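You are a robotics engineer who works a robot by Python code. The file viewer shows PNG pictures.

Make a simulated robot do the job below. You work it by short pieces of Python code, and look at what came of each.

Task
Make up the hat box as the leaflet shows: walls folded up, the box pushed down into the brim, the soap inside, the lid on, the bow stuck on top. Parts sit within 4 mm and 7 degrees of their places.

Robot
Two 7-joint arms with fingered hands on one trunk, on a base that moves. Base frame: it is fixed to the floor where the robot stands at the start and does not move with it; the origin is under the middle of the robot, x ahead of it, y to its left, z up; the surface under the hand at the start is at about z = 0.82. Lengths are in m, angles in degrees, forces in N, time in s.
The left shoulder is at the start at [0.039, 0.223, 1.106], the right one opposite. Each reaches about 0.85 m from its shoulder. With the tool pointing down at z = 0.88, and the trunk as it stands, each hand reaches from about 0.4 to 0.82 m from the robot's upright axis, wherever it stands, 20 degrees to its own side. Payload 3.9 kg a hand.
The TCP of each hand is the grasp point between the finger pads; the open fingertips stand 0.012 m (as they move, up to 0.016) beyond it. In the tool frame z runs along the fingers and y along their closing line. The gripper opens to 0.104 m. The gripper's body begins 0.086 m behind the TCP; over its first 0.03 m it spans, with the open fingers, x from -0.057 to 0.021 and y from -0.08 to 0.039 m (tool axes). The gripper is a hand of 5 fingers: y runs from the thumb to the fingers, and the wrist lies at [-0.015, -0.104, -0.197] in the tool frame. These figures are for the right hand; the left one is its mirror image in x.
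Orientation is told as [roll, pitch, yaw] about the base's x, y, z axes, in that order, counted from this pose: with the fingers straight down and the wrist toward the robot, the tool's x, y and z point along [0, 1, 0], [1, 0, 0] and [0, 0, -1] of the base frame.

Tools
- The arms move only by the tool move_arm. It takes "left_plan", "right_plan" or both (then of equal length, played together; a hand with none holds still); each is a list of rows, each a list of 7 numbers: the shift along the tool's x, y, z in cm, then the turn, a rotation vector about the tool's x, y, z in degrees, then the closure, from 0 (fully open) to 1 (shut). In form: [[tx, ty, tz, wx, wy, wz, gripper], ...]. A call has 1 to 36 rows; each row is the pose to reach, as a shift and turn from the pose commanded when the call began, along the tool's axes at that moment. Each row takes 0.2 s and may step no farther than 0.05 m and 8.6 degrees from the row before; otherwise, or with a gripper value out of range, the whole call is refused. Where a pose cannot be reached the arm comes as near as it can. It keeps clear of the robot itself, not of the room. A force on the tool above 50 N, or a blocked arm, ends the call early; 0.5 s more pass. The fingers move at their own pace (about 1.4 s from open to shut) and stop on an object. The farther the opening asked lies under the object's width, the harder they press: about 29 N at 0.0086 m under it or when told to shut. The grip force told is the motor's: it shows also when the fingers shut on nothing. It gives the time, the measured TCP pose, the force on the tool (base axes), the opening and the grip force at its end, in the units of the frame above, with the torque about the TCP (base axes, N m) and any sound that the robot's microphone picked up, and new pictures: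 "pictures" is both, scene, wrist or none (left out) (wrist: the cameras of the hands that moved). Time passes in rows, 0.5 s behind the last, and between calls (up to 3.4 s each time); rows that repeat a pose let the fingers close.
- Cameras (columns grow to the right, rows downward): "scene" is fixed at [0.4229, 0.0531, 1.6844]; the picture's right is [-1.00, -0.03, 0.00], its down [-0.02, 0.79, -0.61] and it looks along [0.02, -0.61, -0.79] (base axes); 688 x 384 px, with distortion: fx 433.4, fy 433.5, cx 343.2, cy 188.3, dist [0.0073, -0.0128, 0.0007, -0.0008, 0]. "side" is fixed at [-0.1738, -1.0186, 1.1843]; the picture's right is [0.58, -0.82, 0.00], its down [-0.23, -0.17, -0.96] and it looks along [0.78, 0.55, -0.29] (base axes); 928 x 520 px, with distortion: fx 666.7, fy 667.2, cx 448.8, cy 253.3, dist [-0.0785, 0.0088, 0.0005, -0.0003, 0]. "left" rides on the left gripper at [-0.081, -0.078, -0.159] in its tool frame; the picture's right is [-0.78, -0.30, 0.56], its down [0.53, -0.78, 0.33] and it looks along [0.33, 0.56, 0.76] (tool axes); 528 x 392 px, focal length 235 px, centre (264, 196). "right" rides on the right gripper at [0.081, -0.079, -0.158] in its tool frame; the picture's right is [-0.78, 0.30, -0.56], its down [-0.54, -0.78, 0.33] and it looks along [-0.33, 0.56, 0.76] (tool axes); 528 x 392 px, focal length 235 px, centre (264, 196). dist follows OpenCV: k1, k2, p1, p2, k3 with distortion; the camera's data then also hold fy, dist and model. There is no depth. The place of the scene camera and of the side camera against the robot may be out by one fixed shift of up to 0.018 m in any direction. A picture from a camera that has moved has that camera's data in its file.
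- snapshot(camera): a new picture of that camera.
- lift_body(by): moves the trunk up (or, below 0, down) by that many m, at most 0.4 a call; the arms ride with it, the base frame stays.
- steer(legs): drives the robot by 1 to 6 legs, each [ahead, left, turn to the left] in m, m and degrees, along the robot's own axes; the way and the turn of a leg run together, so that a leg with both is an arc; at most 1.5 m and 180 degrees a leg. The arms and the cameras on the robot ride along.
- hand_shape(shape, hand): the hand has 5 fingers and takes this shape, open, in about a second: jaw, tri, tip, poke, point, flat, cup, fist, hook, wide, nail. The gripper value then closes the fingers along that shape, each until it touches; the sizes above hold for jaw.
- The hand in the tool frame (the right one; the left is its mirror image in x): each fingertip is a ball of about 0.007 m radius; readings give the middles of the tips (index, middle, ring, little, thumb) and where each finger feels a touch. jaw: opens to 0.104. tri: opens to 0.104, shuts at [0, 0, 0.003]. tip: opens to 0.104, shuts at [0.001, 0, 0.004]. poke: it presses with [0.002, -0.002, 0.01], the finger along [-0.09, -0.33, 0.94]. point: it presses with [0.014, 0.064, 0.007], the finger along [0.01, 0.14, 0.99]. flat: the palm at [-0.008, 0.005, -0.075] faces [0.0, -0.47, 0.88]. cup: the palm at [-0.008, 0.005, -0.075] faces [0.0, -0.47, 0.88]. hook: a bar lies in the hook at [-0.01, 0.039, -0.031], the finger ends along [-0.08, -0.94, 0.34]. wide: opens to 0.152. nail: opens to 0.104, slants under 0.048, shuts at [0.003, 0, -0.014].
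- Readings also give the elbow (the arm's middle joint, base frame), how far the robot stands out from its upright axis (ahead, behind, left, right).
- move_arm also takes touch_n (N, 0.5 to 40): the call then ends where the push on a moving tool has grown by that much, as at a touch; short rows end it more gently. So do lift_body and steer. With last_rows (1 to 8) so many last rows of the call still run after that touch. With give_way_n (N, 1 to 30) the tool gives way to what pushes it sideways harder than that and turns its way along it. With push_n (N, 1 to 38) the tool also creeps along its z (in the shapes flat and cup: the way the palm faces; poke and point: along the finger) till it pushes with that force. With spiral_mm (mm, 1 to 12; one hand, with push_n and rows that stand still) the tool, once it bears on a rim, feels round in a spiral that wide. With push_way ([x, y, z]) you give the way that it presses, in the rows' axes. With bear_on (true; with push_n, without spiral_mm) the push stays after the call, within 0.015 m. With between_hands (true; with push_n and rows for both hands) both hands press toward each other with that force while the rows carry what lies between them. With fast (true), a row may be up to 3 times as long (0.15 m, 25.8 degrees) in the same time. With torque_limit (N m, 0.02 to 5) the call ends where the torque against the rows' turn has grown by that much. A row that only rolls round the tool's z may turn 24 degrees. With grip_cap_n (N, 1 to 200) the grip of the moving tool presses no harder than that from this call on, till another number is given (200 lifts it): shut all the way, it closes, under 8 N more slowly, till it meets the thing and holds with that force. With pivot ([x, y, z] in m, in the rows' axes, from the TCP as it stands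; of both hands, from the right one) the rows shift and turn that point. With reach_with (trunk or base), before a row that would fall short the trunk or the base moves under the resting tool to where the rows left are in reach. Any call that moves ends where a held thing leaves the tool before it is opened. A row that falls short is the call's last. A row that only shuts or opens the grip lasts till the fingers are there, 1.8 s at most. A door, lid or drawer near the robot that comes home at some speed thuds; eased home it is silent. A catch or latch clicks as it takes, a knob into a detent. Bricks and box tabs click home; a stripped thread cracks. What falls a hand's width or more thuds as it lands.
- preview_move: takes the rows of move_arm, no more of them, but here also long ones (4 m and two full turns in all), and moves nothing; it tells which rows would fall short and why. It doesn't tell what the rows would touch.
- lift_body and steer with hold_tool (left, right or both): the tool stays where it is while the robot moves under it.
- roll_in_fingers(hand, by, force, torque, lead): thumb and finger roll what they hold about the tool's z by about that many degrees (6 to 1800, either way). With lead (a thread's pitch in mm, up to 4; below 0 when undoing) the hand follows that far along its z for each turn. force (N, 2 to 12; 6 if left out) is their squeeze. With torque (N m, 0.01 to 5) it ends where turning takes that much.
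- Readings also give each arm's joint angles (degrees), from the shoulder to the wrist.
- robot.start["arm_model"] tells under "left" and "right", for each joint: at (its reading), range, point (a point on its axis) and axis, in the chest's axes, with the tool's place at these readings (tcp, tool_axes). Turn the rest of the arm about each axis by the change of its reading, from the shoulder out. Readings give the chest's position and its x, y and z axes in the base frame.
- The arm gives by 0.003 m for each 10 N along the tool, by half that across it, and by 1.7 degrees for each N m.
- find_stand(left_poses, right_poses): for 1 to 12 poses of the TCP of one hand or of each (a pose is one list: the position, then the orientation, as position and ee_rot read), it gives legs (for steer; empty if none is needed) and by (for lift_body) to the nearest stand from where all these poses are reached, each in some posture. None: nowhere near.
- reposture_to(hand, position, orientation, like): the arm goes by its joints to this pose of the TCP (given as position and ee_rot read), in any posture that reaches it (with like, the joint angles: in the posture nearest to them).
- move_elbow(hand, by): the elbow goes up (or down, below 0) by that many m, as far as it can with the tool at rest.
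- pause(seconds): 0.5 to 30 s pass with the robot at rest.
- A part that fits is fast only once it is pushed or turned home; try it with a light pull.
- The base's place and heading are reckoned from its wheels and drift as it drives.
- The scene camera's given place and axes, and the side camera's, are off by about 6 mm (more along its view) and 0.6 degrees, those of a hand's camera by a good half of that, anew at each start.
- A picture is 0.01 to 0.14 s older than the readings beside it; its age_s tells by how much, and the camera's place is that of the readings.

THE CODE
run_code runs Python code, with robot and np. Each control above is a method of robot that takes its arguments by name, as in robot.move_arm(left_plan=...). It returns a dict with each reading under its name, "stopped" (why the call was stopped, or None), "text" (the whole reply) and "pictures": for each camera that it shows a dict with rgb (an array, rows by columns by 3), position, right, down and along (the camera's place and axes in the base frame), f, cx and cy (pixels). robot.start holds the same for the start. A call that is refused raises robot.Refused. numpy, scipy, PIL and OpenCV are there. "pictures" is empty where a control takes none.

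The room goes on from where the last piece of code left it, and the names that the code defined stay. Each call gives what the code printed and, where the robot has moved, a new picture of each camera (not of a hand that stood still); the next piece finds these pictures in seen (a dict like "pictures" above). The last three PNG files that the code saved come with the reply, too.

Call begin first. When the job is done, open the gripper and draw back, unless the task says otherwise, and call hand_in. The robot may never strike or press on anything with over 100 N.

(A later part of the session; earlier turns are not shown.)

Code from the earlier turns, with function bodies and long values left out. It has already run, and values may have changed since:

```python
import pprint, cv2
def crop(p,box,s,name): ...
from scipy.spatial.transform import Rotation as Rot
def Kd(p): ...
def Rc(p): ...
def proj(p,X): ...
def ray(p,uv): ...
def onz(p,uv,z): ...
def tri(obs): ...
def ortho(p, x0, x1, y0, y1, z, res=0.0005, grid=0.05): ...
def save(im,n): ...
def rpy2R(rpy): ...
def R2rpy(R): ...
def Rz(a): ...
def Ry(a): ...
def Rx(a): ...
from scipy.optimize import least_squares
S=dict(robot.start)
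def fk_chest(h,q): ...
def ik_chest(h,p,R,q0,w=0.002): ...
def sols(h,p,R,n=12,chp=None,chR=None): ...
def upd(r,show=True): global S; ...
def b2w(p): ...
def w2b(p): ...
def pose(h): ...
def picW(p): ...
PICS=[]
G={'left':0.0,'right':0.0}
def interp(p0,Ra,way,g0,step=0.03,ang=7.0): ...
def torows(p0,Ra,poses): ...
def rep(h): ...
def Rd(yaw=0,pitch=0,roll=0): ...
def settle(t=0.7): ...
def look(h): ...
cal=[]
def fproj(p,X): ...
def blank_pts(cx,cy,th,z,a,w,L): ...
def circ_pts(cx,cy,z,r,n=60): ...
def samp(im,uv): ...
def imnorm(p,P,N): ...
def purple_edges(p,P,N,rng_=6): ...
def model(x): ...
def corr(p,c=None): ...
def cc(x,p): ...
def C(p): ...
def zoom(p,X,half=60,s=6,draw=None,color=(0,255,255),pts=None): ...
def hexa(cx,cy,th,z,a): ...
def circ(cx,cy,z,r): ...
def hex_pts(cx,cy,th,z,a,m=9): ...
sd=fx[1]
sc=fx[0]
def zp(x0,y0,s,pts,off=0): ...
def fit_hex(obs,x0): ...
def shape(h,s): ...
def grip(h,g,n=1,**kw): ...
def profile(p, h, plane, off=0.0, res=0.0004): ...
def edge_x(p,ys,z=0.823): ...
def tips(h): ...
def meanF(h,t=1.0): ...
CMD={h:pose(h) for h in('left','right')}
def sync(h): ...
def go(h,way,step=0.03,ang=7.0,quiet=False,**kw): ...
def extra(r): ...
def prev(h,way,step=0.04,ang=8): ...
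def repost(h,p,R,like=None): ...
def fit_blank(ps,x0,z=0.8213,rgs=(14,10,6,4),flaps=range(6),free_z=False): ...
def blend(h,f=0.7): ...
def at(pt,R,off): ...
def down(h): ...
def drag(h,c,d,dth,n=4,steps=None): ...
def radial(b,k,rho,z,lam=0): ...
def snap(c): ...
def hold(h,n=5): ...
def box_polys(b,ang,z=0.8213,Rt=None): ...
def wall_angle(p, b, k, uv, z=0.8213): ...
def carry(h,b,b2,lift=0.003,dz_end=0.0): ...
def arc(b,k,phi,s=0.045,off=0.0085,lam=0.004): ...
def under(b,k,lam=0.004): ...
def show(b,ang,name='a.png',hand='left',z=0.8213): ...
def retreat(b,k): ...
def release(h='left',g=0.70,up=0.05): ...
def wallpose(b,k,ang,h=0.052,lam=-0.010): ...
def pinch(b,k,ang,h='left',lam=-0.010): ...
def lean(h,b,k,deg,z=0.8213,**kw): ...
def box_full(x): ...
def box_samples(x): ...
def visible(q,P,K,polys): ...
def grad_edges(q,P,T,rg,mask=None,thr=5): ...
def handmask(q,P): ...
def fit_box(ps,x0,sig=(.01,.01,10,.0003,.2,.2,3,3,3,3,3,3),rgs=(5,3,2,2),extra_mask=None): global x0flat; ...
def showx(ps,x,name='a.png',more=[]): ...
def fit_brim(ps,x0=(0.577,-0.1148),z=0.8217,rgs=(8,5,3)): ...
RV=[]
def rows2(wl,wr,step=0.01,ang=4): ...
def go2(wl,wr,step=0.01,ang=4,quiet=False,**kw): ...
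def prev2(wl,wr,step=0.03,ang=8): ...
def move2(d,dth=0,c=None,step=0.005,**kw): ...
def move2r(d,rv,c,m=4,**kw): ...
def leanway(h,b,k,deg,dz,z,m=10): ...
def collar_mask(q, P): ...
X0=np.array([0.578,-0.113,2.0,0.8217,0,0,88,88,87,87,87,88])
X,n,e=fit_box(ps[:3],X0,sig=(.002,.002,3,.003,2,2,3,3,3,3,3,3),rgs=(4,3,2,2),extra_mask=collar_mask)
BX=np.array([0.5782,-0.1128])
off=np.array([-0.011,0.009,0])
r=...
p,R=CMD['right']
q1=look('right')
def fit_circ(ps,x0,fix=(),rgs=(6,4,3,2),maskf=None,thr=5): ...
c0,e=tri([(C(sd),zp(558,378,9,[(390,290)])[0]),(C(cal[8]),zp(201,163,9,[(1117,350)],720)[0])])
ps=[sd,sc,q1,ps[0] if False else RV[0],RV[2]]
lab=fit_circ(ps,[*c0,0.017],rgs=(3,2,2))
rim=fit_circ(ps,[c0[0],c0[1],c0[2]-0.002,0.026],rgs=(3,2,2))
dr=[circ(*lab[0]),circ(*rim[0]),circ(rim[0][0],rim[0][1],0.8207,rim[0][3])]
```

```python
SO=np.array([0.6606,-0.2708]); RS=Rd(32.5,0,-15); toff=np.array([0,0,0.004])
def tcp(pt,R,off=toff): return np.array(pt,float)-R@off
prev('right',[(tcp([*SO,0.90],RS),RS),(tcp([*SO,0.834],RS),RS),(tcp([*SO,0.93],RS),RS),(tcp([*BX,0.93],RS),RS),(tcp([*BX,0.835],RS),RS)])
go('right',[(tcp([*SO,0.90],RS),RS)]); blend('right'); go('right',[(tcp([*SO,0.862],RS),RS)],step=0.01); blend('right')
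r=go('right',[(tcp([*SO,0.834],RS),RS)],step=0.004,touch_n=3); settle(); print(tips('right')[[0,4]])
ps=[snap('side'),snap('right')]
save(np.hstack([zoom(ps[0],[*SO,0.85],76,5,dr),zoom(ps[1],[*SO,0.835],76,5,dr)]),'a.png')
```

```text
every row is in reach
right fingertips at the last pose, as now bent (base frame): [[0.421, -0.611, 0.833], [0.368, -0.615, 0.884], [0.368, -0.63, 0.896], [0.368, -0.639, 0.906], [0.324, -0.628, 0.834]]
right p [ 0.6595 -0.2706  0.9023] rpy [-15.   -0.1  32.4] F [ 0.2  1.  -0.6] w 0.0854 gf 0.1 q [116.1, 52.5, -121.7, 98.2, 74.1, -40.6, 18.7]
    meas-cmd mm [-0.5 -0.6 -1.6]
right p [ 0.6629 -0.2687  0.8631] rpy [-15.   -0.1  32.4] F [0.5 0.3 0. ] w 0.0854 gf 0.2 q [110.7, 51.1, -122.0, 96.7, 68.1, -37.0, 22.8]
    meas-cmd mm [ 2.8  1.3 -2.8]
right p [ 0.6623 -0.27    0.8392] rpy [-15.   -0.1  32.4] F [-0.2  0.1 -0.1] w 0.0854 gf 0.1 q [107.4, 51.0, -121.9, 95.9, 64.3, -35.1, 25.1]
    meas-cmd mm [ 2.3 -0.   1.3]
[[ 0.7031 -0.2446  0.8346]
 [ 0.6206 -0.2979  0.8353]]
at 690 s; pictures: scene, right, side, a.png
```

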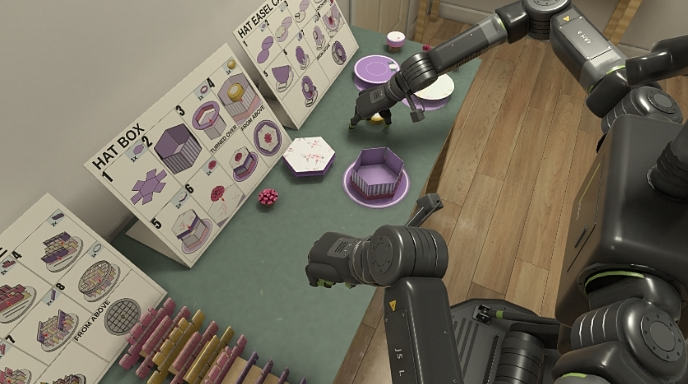

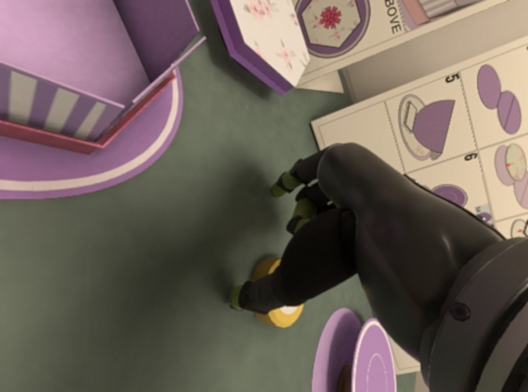

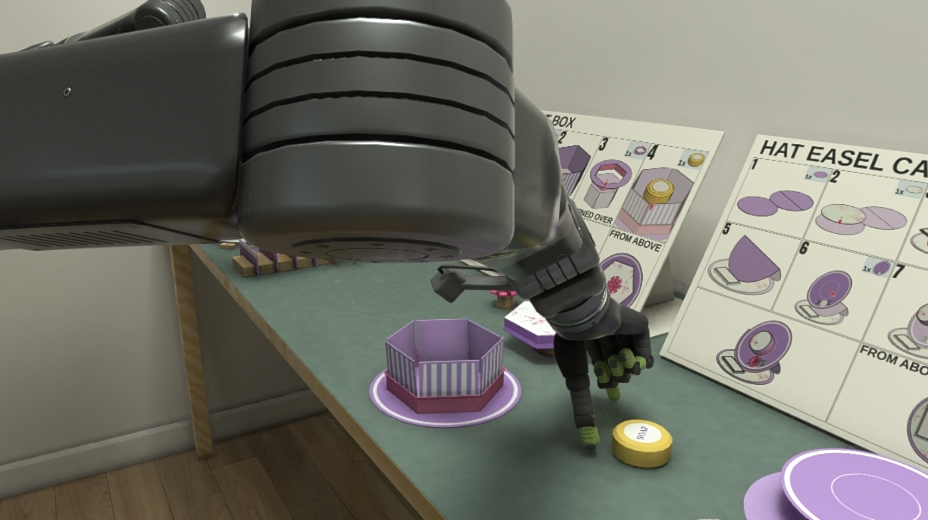

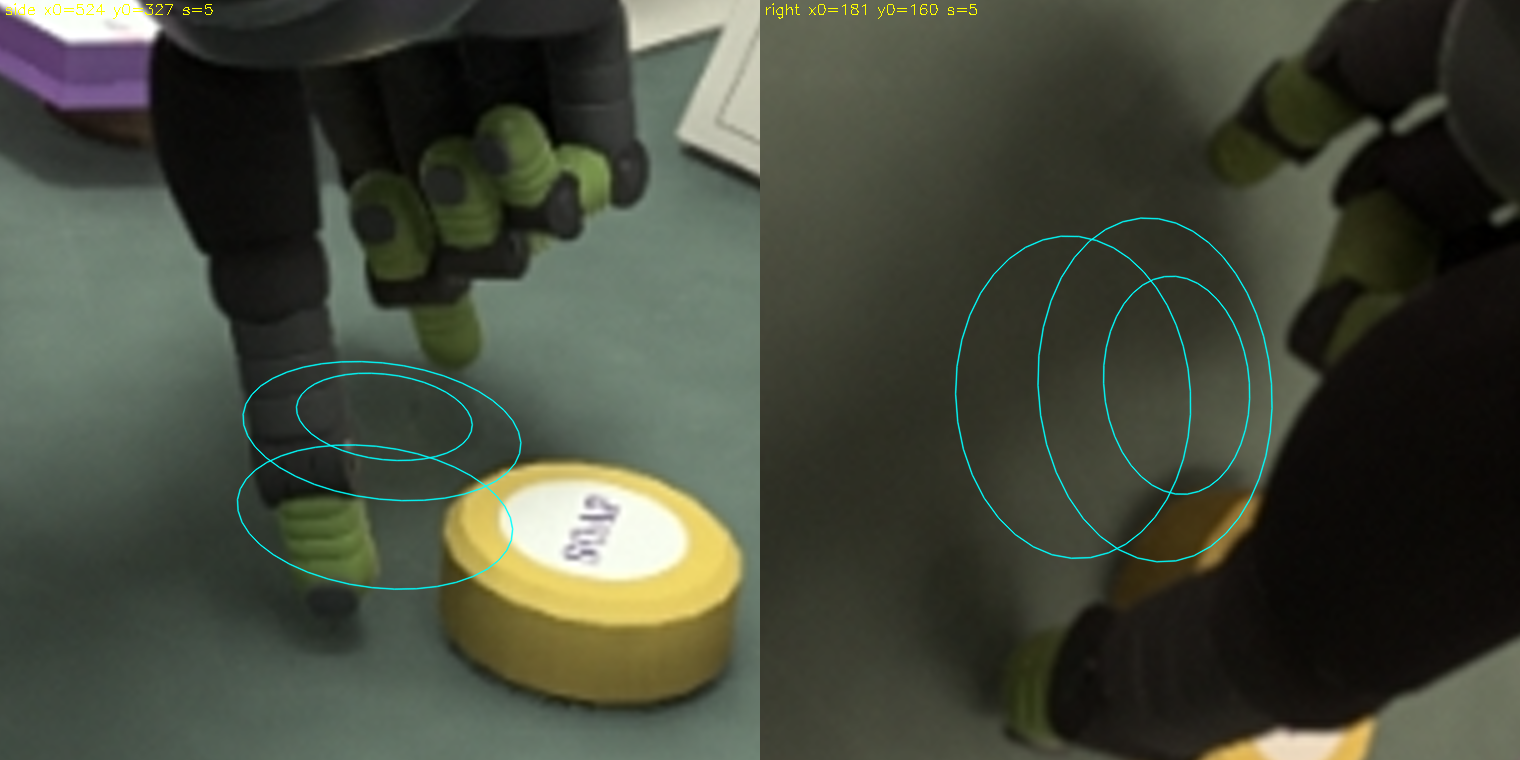

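```python
print(rep('right'))
print(tips('right'))
print(CMD['right'],G)
ps=snap('side'); pc=snap('scene'); pr=snap('right')
save(ps['rgb'],'a.png'); save(pc['rgb'],'b.png'); save(pr['rgb'],'c.png')
```

```text
right p [ 0.6622 -0.2702  0.8389] rpy [-15.   -0.1  32.4] F [ 0.4  0.6 -0.2] w 0.0854 gf 0.0 q [107.3, 51.0, -121.9, 95.9, 64.3, -35.1, 25.1]
None
[[ 0.7031 -0.2446  0.8346]
 [ 0.656  -0.2685  0.8861]
 [ 0.6624 -0.2825  0.8982]
 [ 0.6654 -0.2912  0.9079]
 [ 0.6206 -0.2979  0.8353]]
(array([ 0.66  , -0.2699,  0.8379]), array([[-0.519 ,  0.8434,  0.1391],
       [ 0.8147,  0.5373, -0.2183],
       [-0.2588,  0.    , -0.9659]])) {'left': 0.85, 'right': 0.2}
at 690 s; pictures: a.png, b.png, c.png
```

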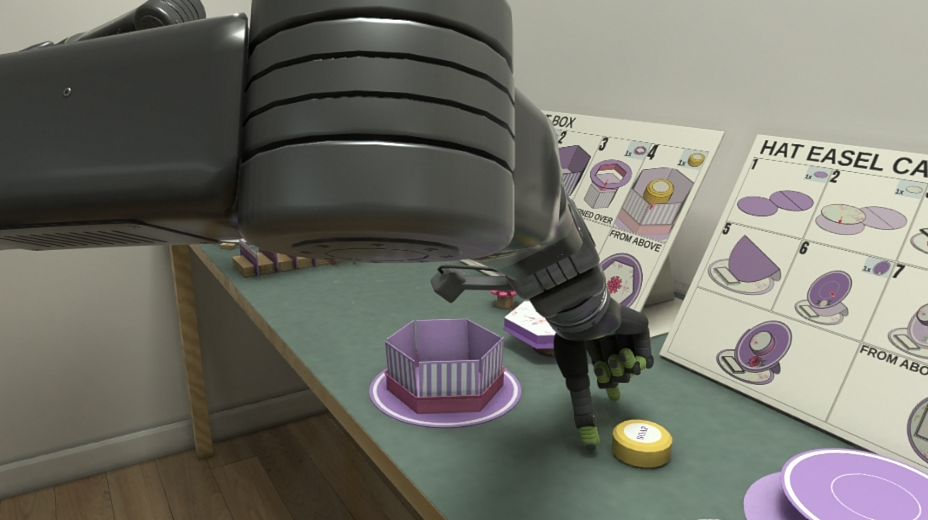

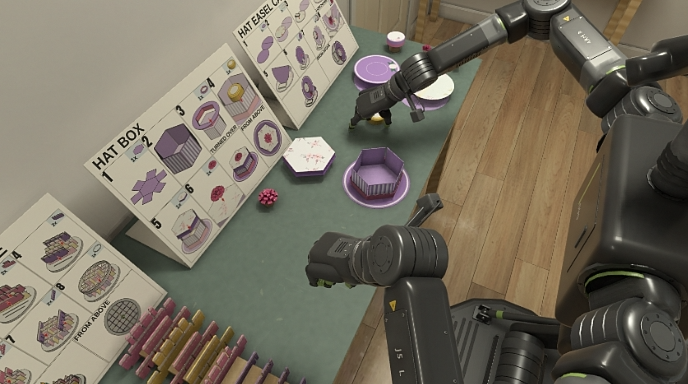

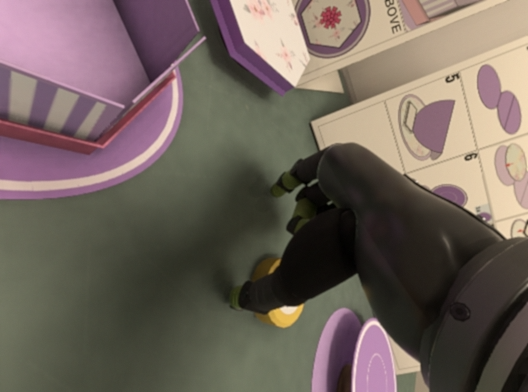

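```python
p,R=CMD['right']
r=go('right',[(p+[0,0,0.12],R)],step=0.015)
```

```text
right p [ 0.6612 -0.2713  0.9576] rpy [-15.   -0.2  32.4] F [ 0.  -0.1 -0.5] w 0.0854 gf 0.0 q [123.3, 52.4, -120.7, 97.5, 82.7, -45.7, 12.9]
    meas-cmd mm [ 1.2 -1.4 -0.3]
at 692 s; pictures: scene, right, side
```

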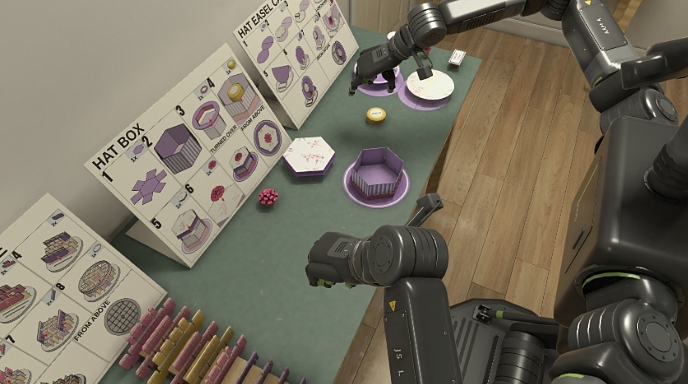

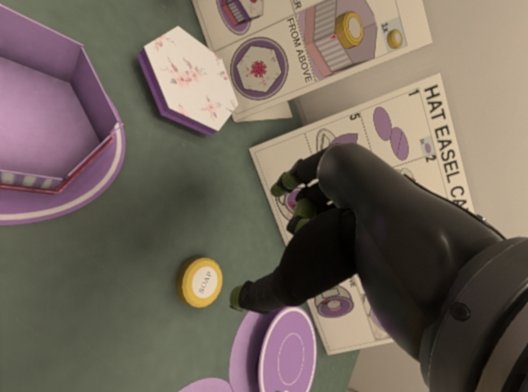

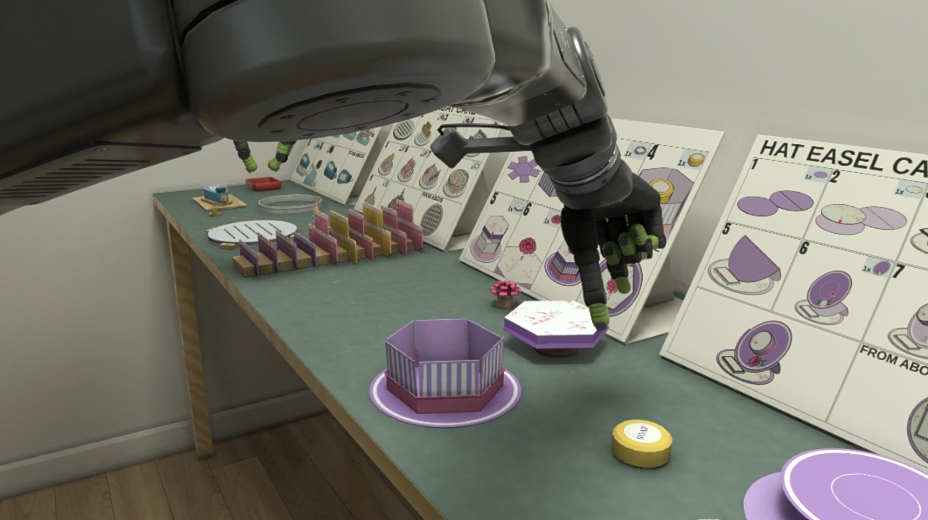

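```python
pr=look('right'); ps=snap('side'); pc=snap('scene')
g=onz(C(ps),np.array([642,432.]),0.843); print(g)
g=np.ravel(g)
x,n,m=fit_circ([pr,ps,pc],[g[0],g[1],0.843,0.017]); print(x,n,m)
SO2=x.copy()
ims=[zoom(p,x[:3],half=40,s=5,draw=[circ(*x),circ(x[0],x[1],0.821,0.027),circ(x[0],x[1],0.840,0.027)]) for p in(pr,ps,pc)]
save(np.hstack(ims),'a.png')
print([(p['id'],p['cam']) for p in PICS[-30:]])
old=[p for p in PICS if p['cam']=='side'][-8:]
row=[zoom(p,np.array([0.66,-0.29,0.84]),half=100,s=1.5,draw=[circ(0.6606,-0.2708,0.843,0.017)]) for p in old]
save(np.vstack([np.hstack(row[:4]),np.hstack(row[4:])]),'b.png'); print([p['id'] for p in old])
a=cv2.resize(sc['rgb'],None,fx=1,fy=1); 
save(np.vstack([sc['rgb'],pc['rgb']]),'c.png')
```

```text
[[ 0.664  -0.3226  0.843 ]]
[ 0.6632 -0.3231  0.8431  0.0171] 146 0.24
[(218, 'right'), (219, 'scene'), (220, 'left'), (221, 'right'), (222, 'scene'), (223, 'left'), (224, 'right'), (225, 'left'), (226, 'right'), (227, 'left'), (228, 'right'), (229, 'left'), (230, 'right'), (231, 'left'), (232, 'right'), (233, 'side'), (234, 'left'), (235, 'right'), (236, 'scene'), (237, 'side'), (238, 'right'), (239, 'right'), (240, 'side'), (241, 'right'), (242, 'side'), (243, 'scene'), (244, 'right'), (245, 'right'), (246, 'side'), (247, 'scene')]
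[206, 210, 212, 233, 237, 240, 242, 246]
at 692 s; pictures: scene, side, a.png, b.png, c.png
```

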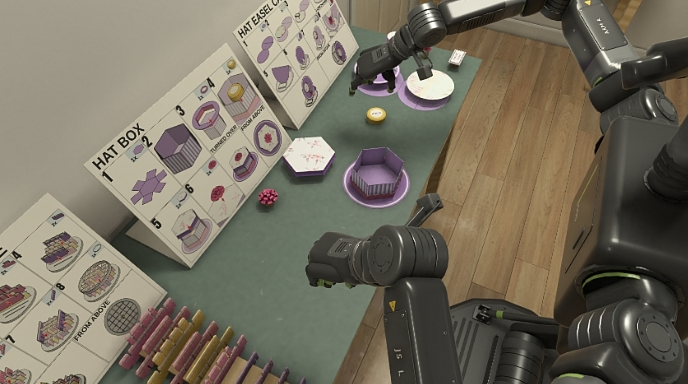

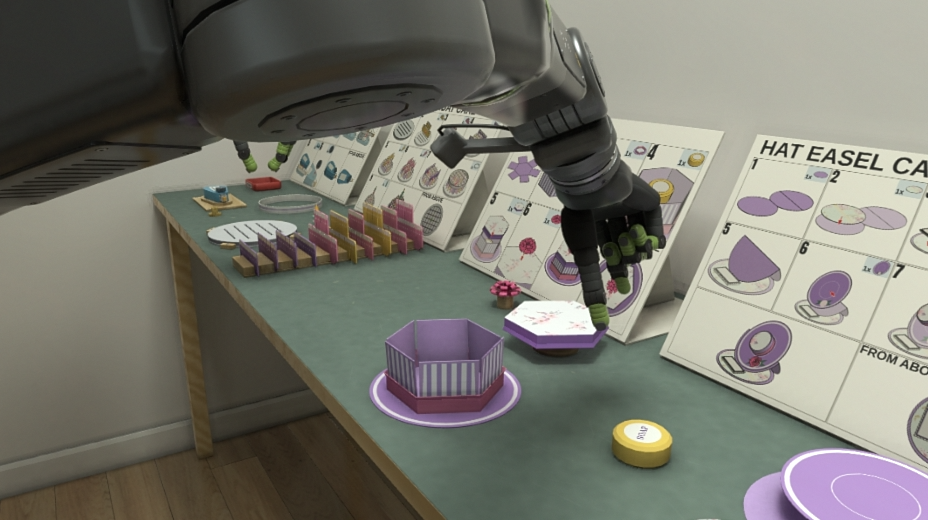

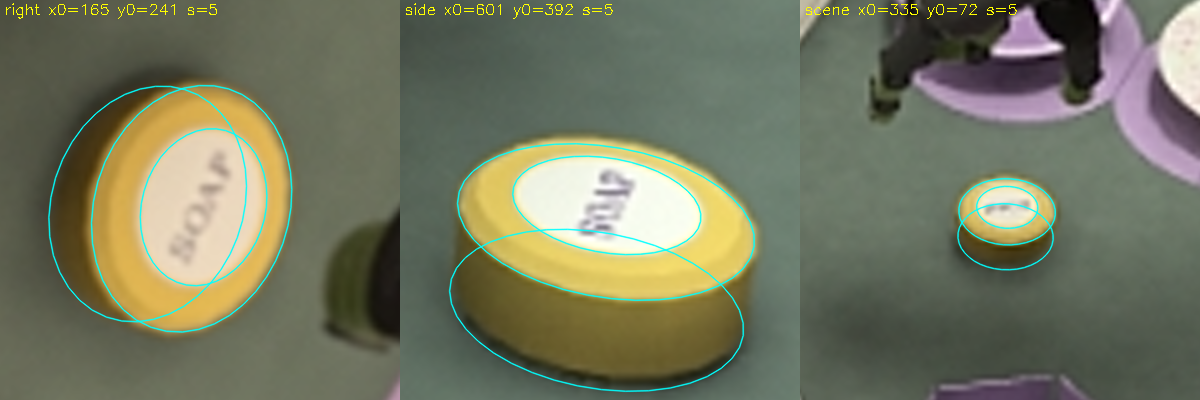

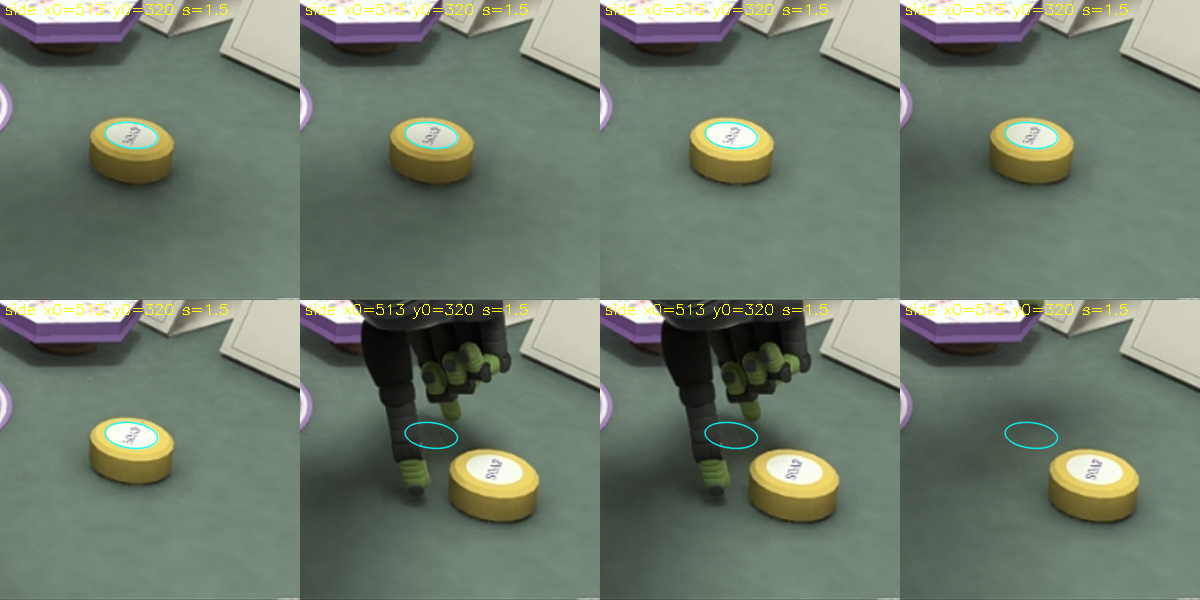

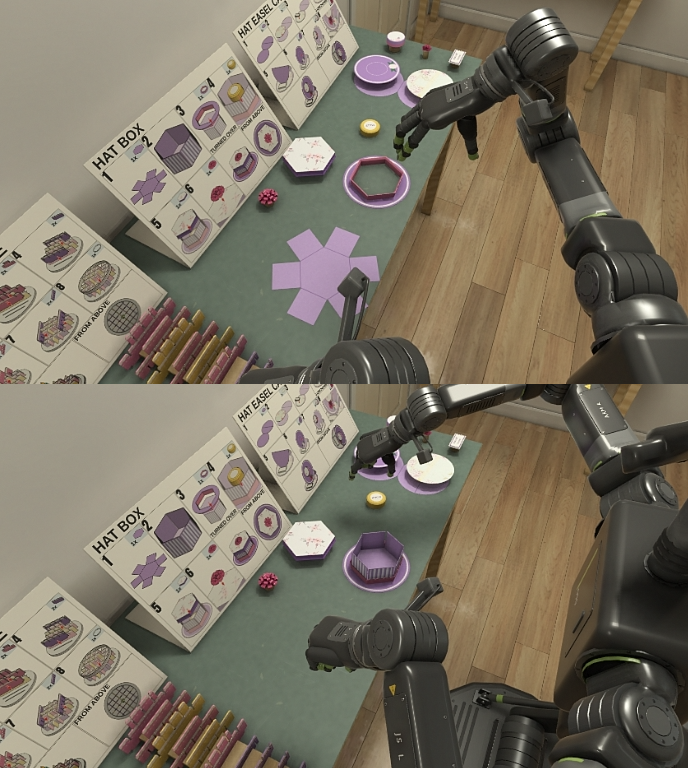

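```python
for i in (235,238,239,241):
    p=PICS[i]; print(i,p['cam'],np.round(p['tool'][0],4),np.round(Rot.from_matrix(p['tool'][1]).as_rotvec(),2))
def full(p,draw=(),s=1.0):
    im=cv2.resize(np.ascontiguousarray(p['rgb']),None,fx=s,fy=s,interpolation=cv2.INTER_CUBIC); q=C(p)
    for poly in draw:
        uv=(fproj(q,poly)+.5)*s-.5
        cv2.polylines(im,[np.round(uv*8).astype(np.int32)],False,(0,255,255),1,cv2.LINE_AA,3)
    return im
ims=[full(PICS[i],[circ(0.6606,-0.2708,0.843,0.017)]) for i in(235,238,239,241)]
save(np.vstack([np.hstack(ims[:2]),np.hstack(ims[2:])]),'a.png')
save(np.hstack([zoom(sd,np.array([0.86,-0.1,0.95]),half=130,s=4)]),'b.png')
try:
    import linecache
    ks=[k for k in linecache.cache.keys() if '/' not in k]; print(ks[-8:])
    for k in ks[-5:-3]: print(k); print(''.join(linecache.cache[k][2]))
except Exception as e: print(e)
```

```text
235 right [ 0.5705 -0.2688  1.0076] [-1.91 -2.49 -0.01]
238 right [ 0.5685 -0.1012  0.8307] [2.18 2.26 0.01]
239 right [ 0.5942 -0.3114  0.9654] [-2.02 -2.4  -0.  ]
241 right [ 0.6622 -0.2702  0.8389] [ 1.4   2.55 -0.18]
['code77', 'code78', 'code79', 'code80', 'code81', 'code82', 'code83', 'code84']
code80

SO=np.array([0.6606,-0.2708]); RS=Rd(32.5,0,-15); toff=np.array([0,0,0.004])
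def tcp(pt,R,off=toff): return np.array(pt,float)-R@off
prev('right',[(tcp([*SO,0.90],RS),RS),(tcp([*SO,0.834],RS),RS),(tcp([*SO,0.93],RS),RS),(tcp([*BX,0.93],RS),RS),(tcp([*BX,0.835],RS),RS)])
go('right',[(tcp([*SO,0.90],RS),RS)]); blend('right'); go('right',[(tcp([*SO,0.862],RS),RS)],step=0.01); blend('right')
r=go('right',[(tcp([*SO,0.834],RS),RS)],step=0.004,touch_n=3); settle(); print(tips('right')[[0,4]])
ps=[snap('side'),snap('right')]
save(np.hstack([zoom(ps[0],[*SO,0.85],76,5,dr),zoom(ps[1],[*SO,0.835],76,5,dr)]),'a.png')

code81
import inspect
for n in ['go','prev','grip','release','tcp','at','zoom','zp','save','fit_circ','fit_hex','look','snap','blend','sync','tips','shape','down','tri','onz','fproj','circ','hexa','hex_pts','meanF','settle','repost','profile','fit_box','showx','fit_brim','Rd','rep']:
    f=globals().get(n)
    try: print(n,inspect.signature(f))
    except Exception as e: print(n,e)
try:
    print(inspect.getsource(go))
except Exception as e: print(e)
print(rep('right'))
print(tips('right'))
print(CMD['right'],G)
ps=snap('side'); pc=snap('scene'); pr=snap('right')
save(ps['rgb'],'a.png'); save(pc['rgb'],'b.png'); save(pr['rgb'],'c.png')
at 692 s; pictures: a.png, b.png
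```

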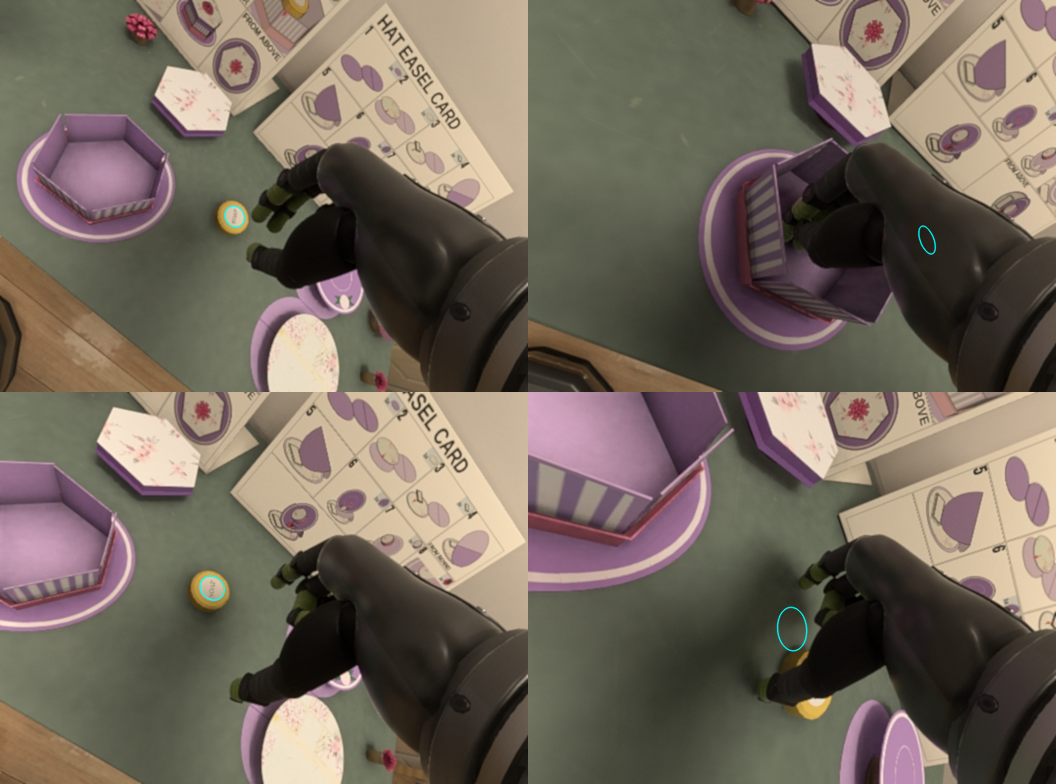

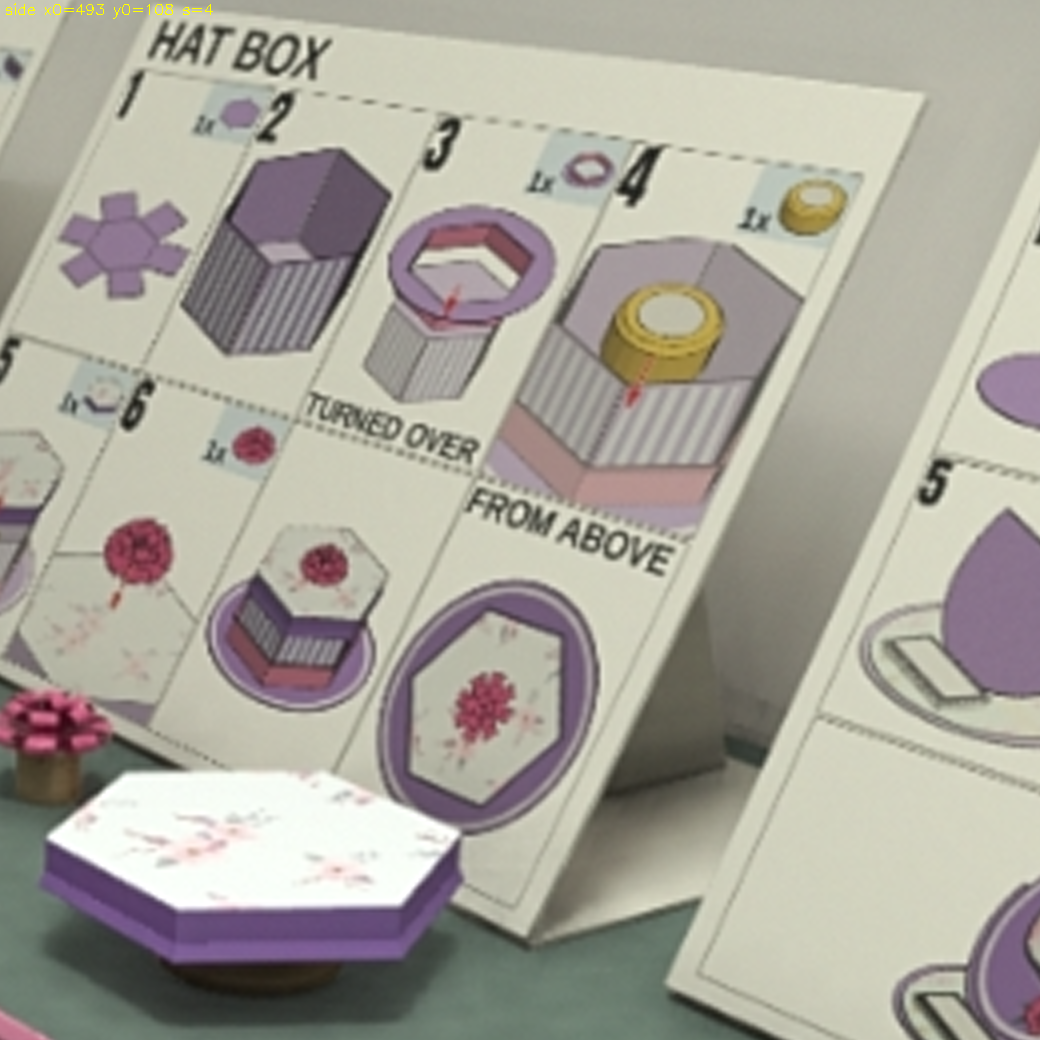

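```python
SO=SO2[:2].copy()
def soapchk(name=None):
    pr=look('right'); ps=snap('side')
    x,n,m=fit_circ([pr,ps],[*SO,0.843,0.017],fix=(2,3)); print('soap',np.round(x,4),n,m)
    if name: 
        dr=[circ(*SO,0.843,0.017)]
        save(np.hstack([zoom(ps,np.array([*SO,0.86]),76,4,dr),zoom(pr,np.array([*SO,0.84]),76,4,dr)]),name)
    return x
prev('right',[(tcp([*SO,0.95],RS),RS),(tcp([*SO,0.834],RS),RS),(tcp([*SO,0.93],RS),RS),(tcp([*BX,0.93],RS),RS),(tcp([*BX,0.835],RS),RS)])
go('right',[(tcp([*SO,0.95],RS),RS)],step=0.01); blend('right'); soapchk()
go('right',[(tcp([*SO,0.90],RS),RS)],step=0.008); blend('right'); soapchk()
go('right',[(tcp([*SO,0.87],RS),RS)],step=0.005); blend('right'); soapchk('a.png'); print(tips('right'))
```

```text
every row is in reach
right fingertips at the last pose, as now bent (base frame): [[0.418, -0.611, 0.836], [0.366, -0.615, 0.887], [0.366, -0.63, 0.899], [0.366, -0.639, 0.909], [0.322, -0.628, 0.837]]
right p [ 0.6646 -0.3222  0.9554] rpy [-15.   -0.1  32.4] F [ 0.3 -0.5 -0.8] w 0.0854 gf 0.0 q [121.9, 57.8, -119.4, 94.0, 87.1, -45.6, 2.0]
    meas-cmd mm [ 2.  -0.   1.5]
soap [ 0.6636 -0.3226  0.843   0.017 ] 100 0.25
right p [ 0.6623 -0.3223  0.9056] rpy [-15.   -0.1  32.4] F [-0.2  0.  -0.2] w 0.0854 gf 0.0 q [115.2, 57.6, -120.7, 94.3, 80.6, -39.4, 6.2]
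    meas-cmd mm [-0.4 -0.1  1.7]
soap [ 0.6626 -0.3227  0.843   0.017 ] 100 0.25
right p [ 0.664  -0.3224  0.8726] rpy [-15.   -0.1  32.4] F [-0.4 -0.5  0.3] w 0.0854 gf 0.0 q [111.0, 57.1, -121.0, 93.4, 76.9, -35.9, 8.4]
    meas-cmd mm [ 1.4 -0.2 -1.3]
soap [ 0.663  -0.3219  0.843   0.017 ] 87 0.28
[[ 0.7051 -0.2968  0.8688]
 [ 0.658  -0.3207  0.9203]
 [ 0.6644 -0.3347  0.9324]
 [ 0.6674 -0.3434  0.9421]
 [ 0.6225 -0.3501  0.8695]]
at 701 s; pictures: scene, right, side, a.png
```

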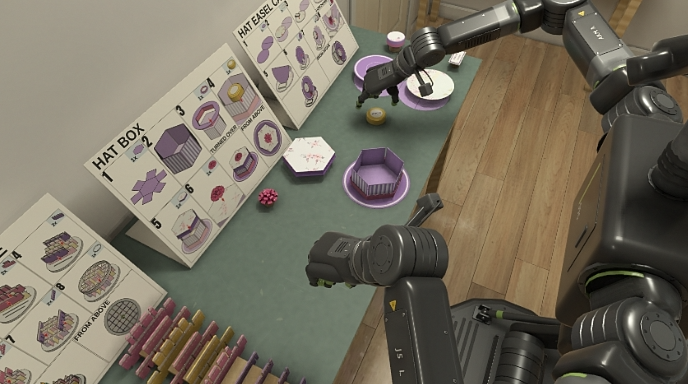

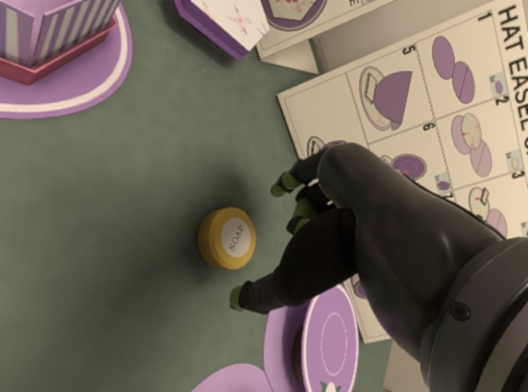

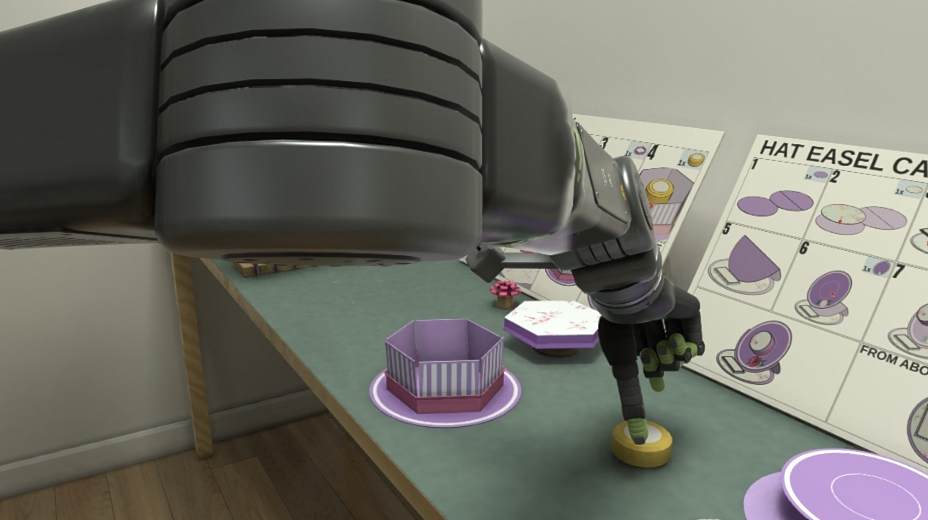

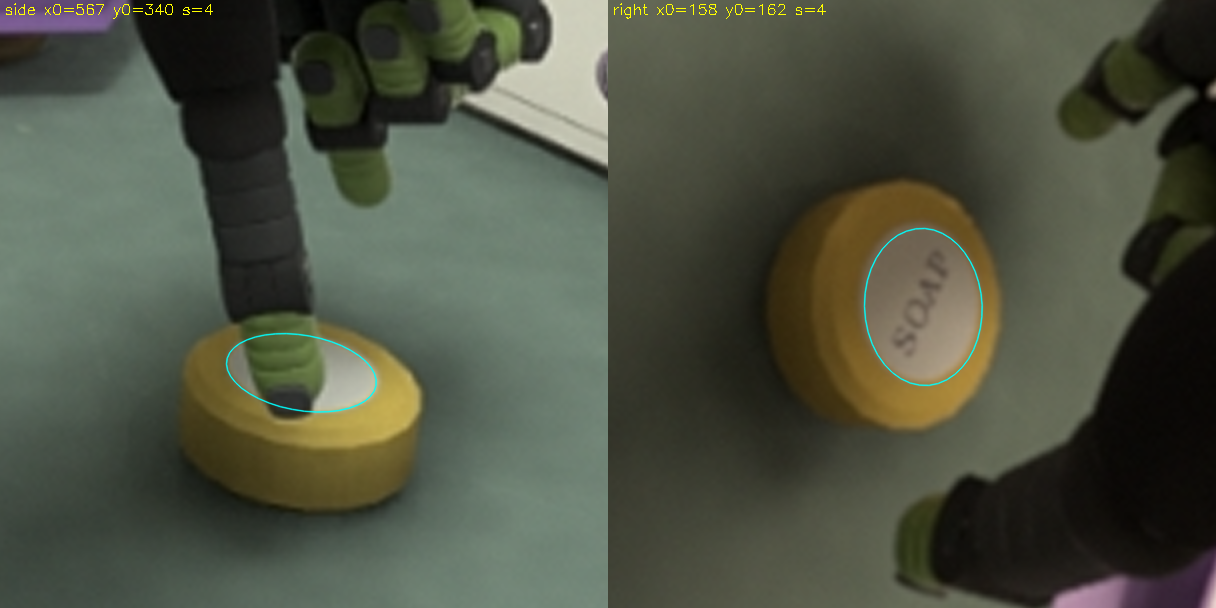

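```python
go('right',[(tcp([*SO,0.852],RS),RS)],step=0.004); blend('right'); x=soapchk()
if np.linalg.norm(x[:2]-SO)<0.003:
    go('right',[(tcp([*SO,0.834],RS),RS)],step=0.003); blend('right'); soapchk('a.png'); print(tips('right'))
```

```text
right p [ 0.6625 -0.3227  0.8557] rpy [-14.9  -0.1  32.8] F [ 0.1 -0.3 -0.3] w 0.0854 gf 0.0 q [109.0, 56.9, -121.1, 93.0, 75.3, -34.1, 9.0]
    meas-cmd mm [-0.1 -0.5 -0.2]
soap [ 0.6634 -0.3229  0.843   0.017 ] 78 0.25
right p [ 0.6634 -0.3217  0.8375] rpy [-14.9  -0.1  32.8] F [ 0.2 -0.3  0.2] w 0.0854 gf 0.0 q [106.5, 56.3, -121.1, 92.3, 72.7, -32.3, 11.0]
    meas-cmd mm [ 0.8  0.5 -0.4]
soap [ 0.6634 -0.3228  0.843   0.017 ] 81 0.25
[[ 0.704  -0.2959  0.8332]
 [ 0.6571 -0.3202  0.8847]
 [ 0.6636 -0.3342  0.8968]
 [ 0.6667 -0.3429  0.9064]
 [ 0.6218 -0.3498  0.8339]]
at 707 s; pictures: scene, right, side, a.png
```

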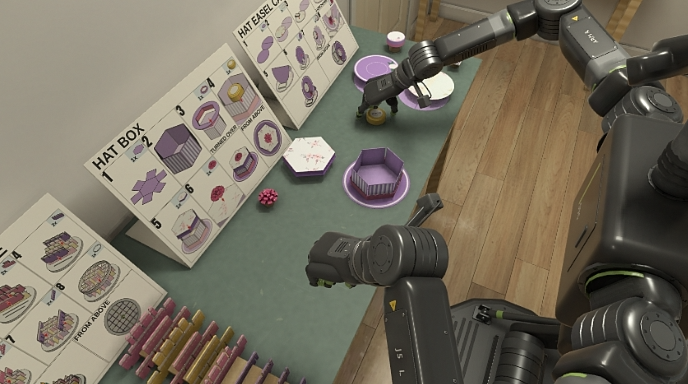

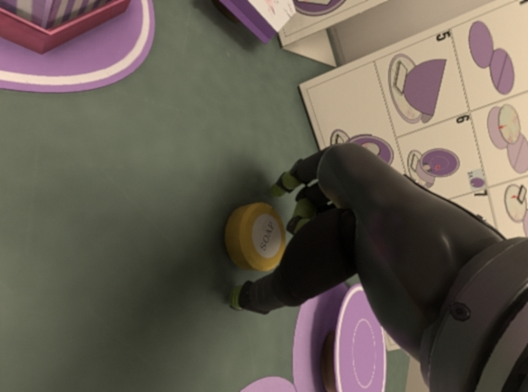

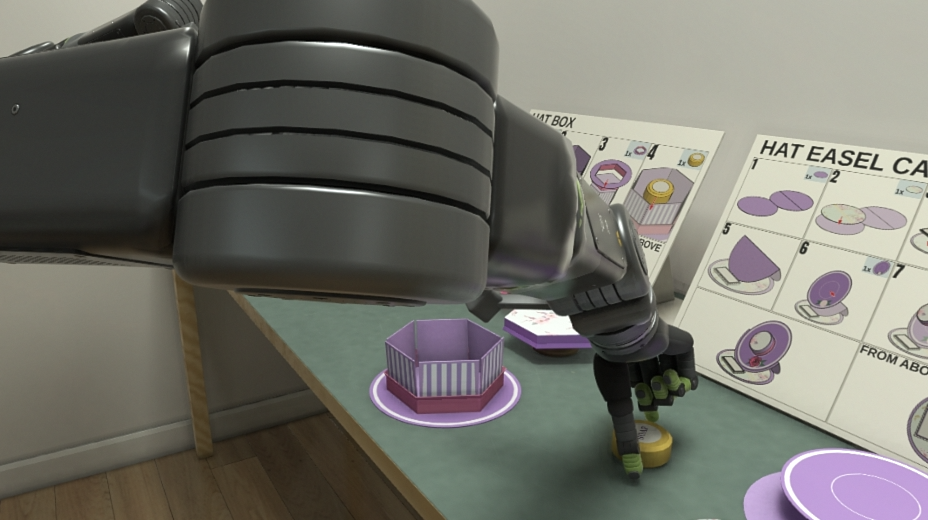

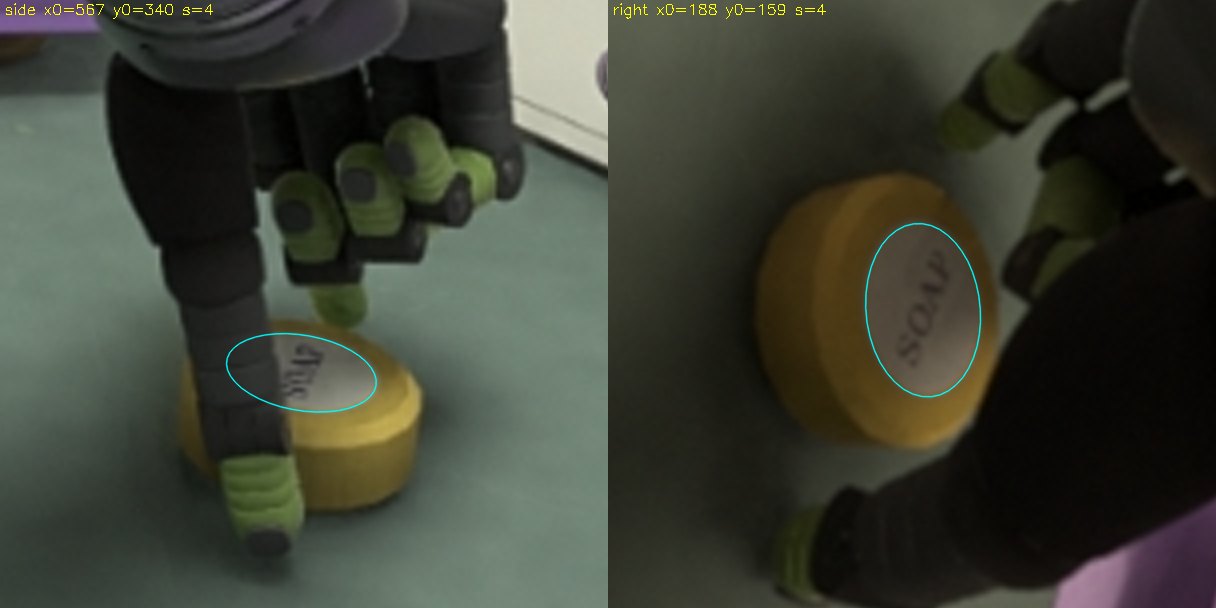

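```python
grip('right',0.38); print(tips('right')[[0,4]])
r=grip('right',0.7,n=3,grip_cap_n=5); rep('right'); print([l for l in r['text'].split('\n') if 'right_finger' in l]); print(tips('right')[[0,4]])
soapchk('a.png')
p,R=CMD['right']; go('right',[(p+[0,0,0.015],R)],step=0.004); 
pr=look('right'); ps=snap('side'); 
x,n,m=fit_circ([pr,ps],[*SO,0.858,0.017],fix=(3,)); print(x,n,m); t=tips('right')[[0,4]]; print(t,t.mean(0))
dr=[circ(*x),circ(x[0],x[1],x[2]-0.022,0.027)]
save(np.hstack([zoom(ps,np.array([*SO,0.86]),76,4,dr),zoom(pr,np.array([*SO,0.85]),76,4,dr)]),'b.png')
```

```text
>> left_mean force: [0.1, 0.26, 0.15] | right_mean force: [0.12, -0.07, 0.06]
[[ 0.6971 -0.3012  0.8329]
 [ 0.63   -0.3443  0.8345]]
  >> left_mean force: [0.14, -0.13, -0.08] | right_mean force: [-0.13, -0.17, 0.06] | right_touch: [[-0.0004, 0.0262, 0.0042], -, -, -, [0.0013, -0.0281, 0.0033]]
right p [ 0.6633 -0.3218  0.8373] rpy [-14.9  -0.1  32.8] F [1.  1.  0.5] w 0.0486 gf 5.2 q [106.5, 56.4, -121.1, 92.3, 72.7, -32.3, 10.9]
['right_finger_force: 5.2', 'right_fingertips: [[0.0007, 0.031, 0.0037], [-0.009, -0.0036, -0.0553], [-0.0246, -0.0068, -0.062], [-0.0359, -0.0058, -0.0686], [0.0001, -0.0336, 0.0028]]']
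[[ 0.6895 -0.3053  0.8336]
 [ 0.6354 -0.3405  0.8345]]
soap [ 0.6641 -0.3221  0.843   0.017 ] 78 0.25
  >> right_touch: [[0.0002, 0.0256, 0.0036], -, -, -, [0.0012, -0.0282, 0.0033]]
right p [ 0.6622 -0.3238  0.8516] rpy [-14.9  -0.1  32.8] F [ 0.1 -0.1 -1.9] w 0.0489 gf 5.5 q [106.8, 56.5, -120.7, 92.2, 74.0, -33.1, 9.8]
    meas-cmd mm [-0.8 -1.9 -0.9]
[ 0.6606 -0.3218  0.858   0.017 ] 70 0.22
[[ 0.6886 -0.307   0.848 ]
 [ 0.6359 -0.343   0.849 ]] [ 0.6623 -0.325   0.8485]
at 712 s; pictures: scene, right, side, a.png, b.png
```

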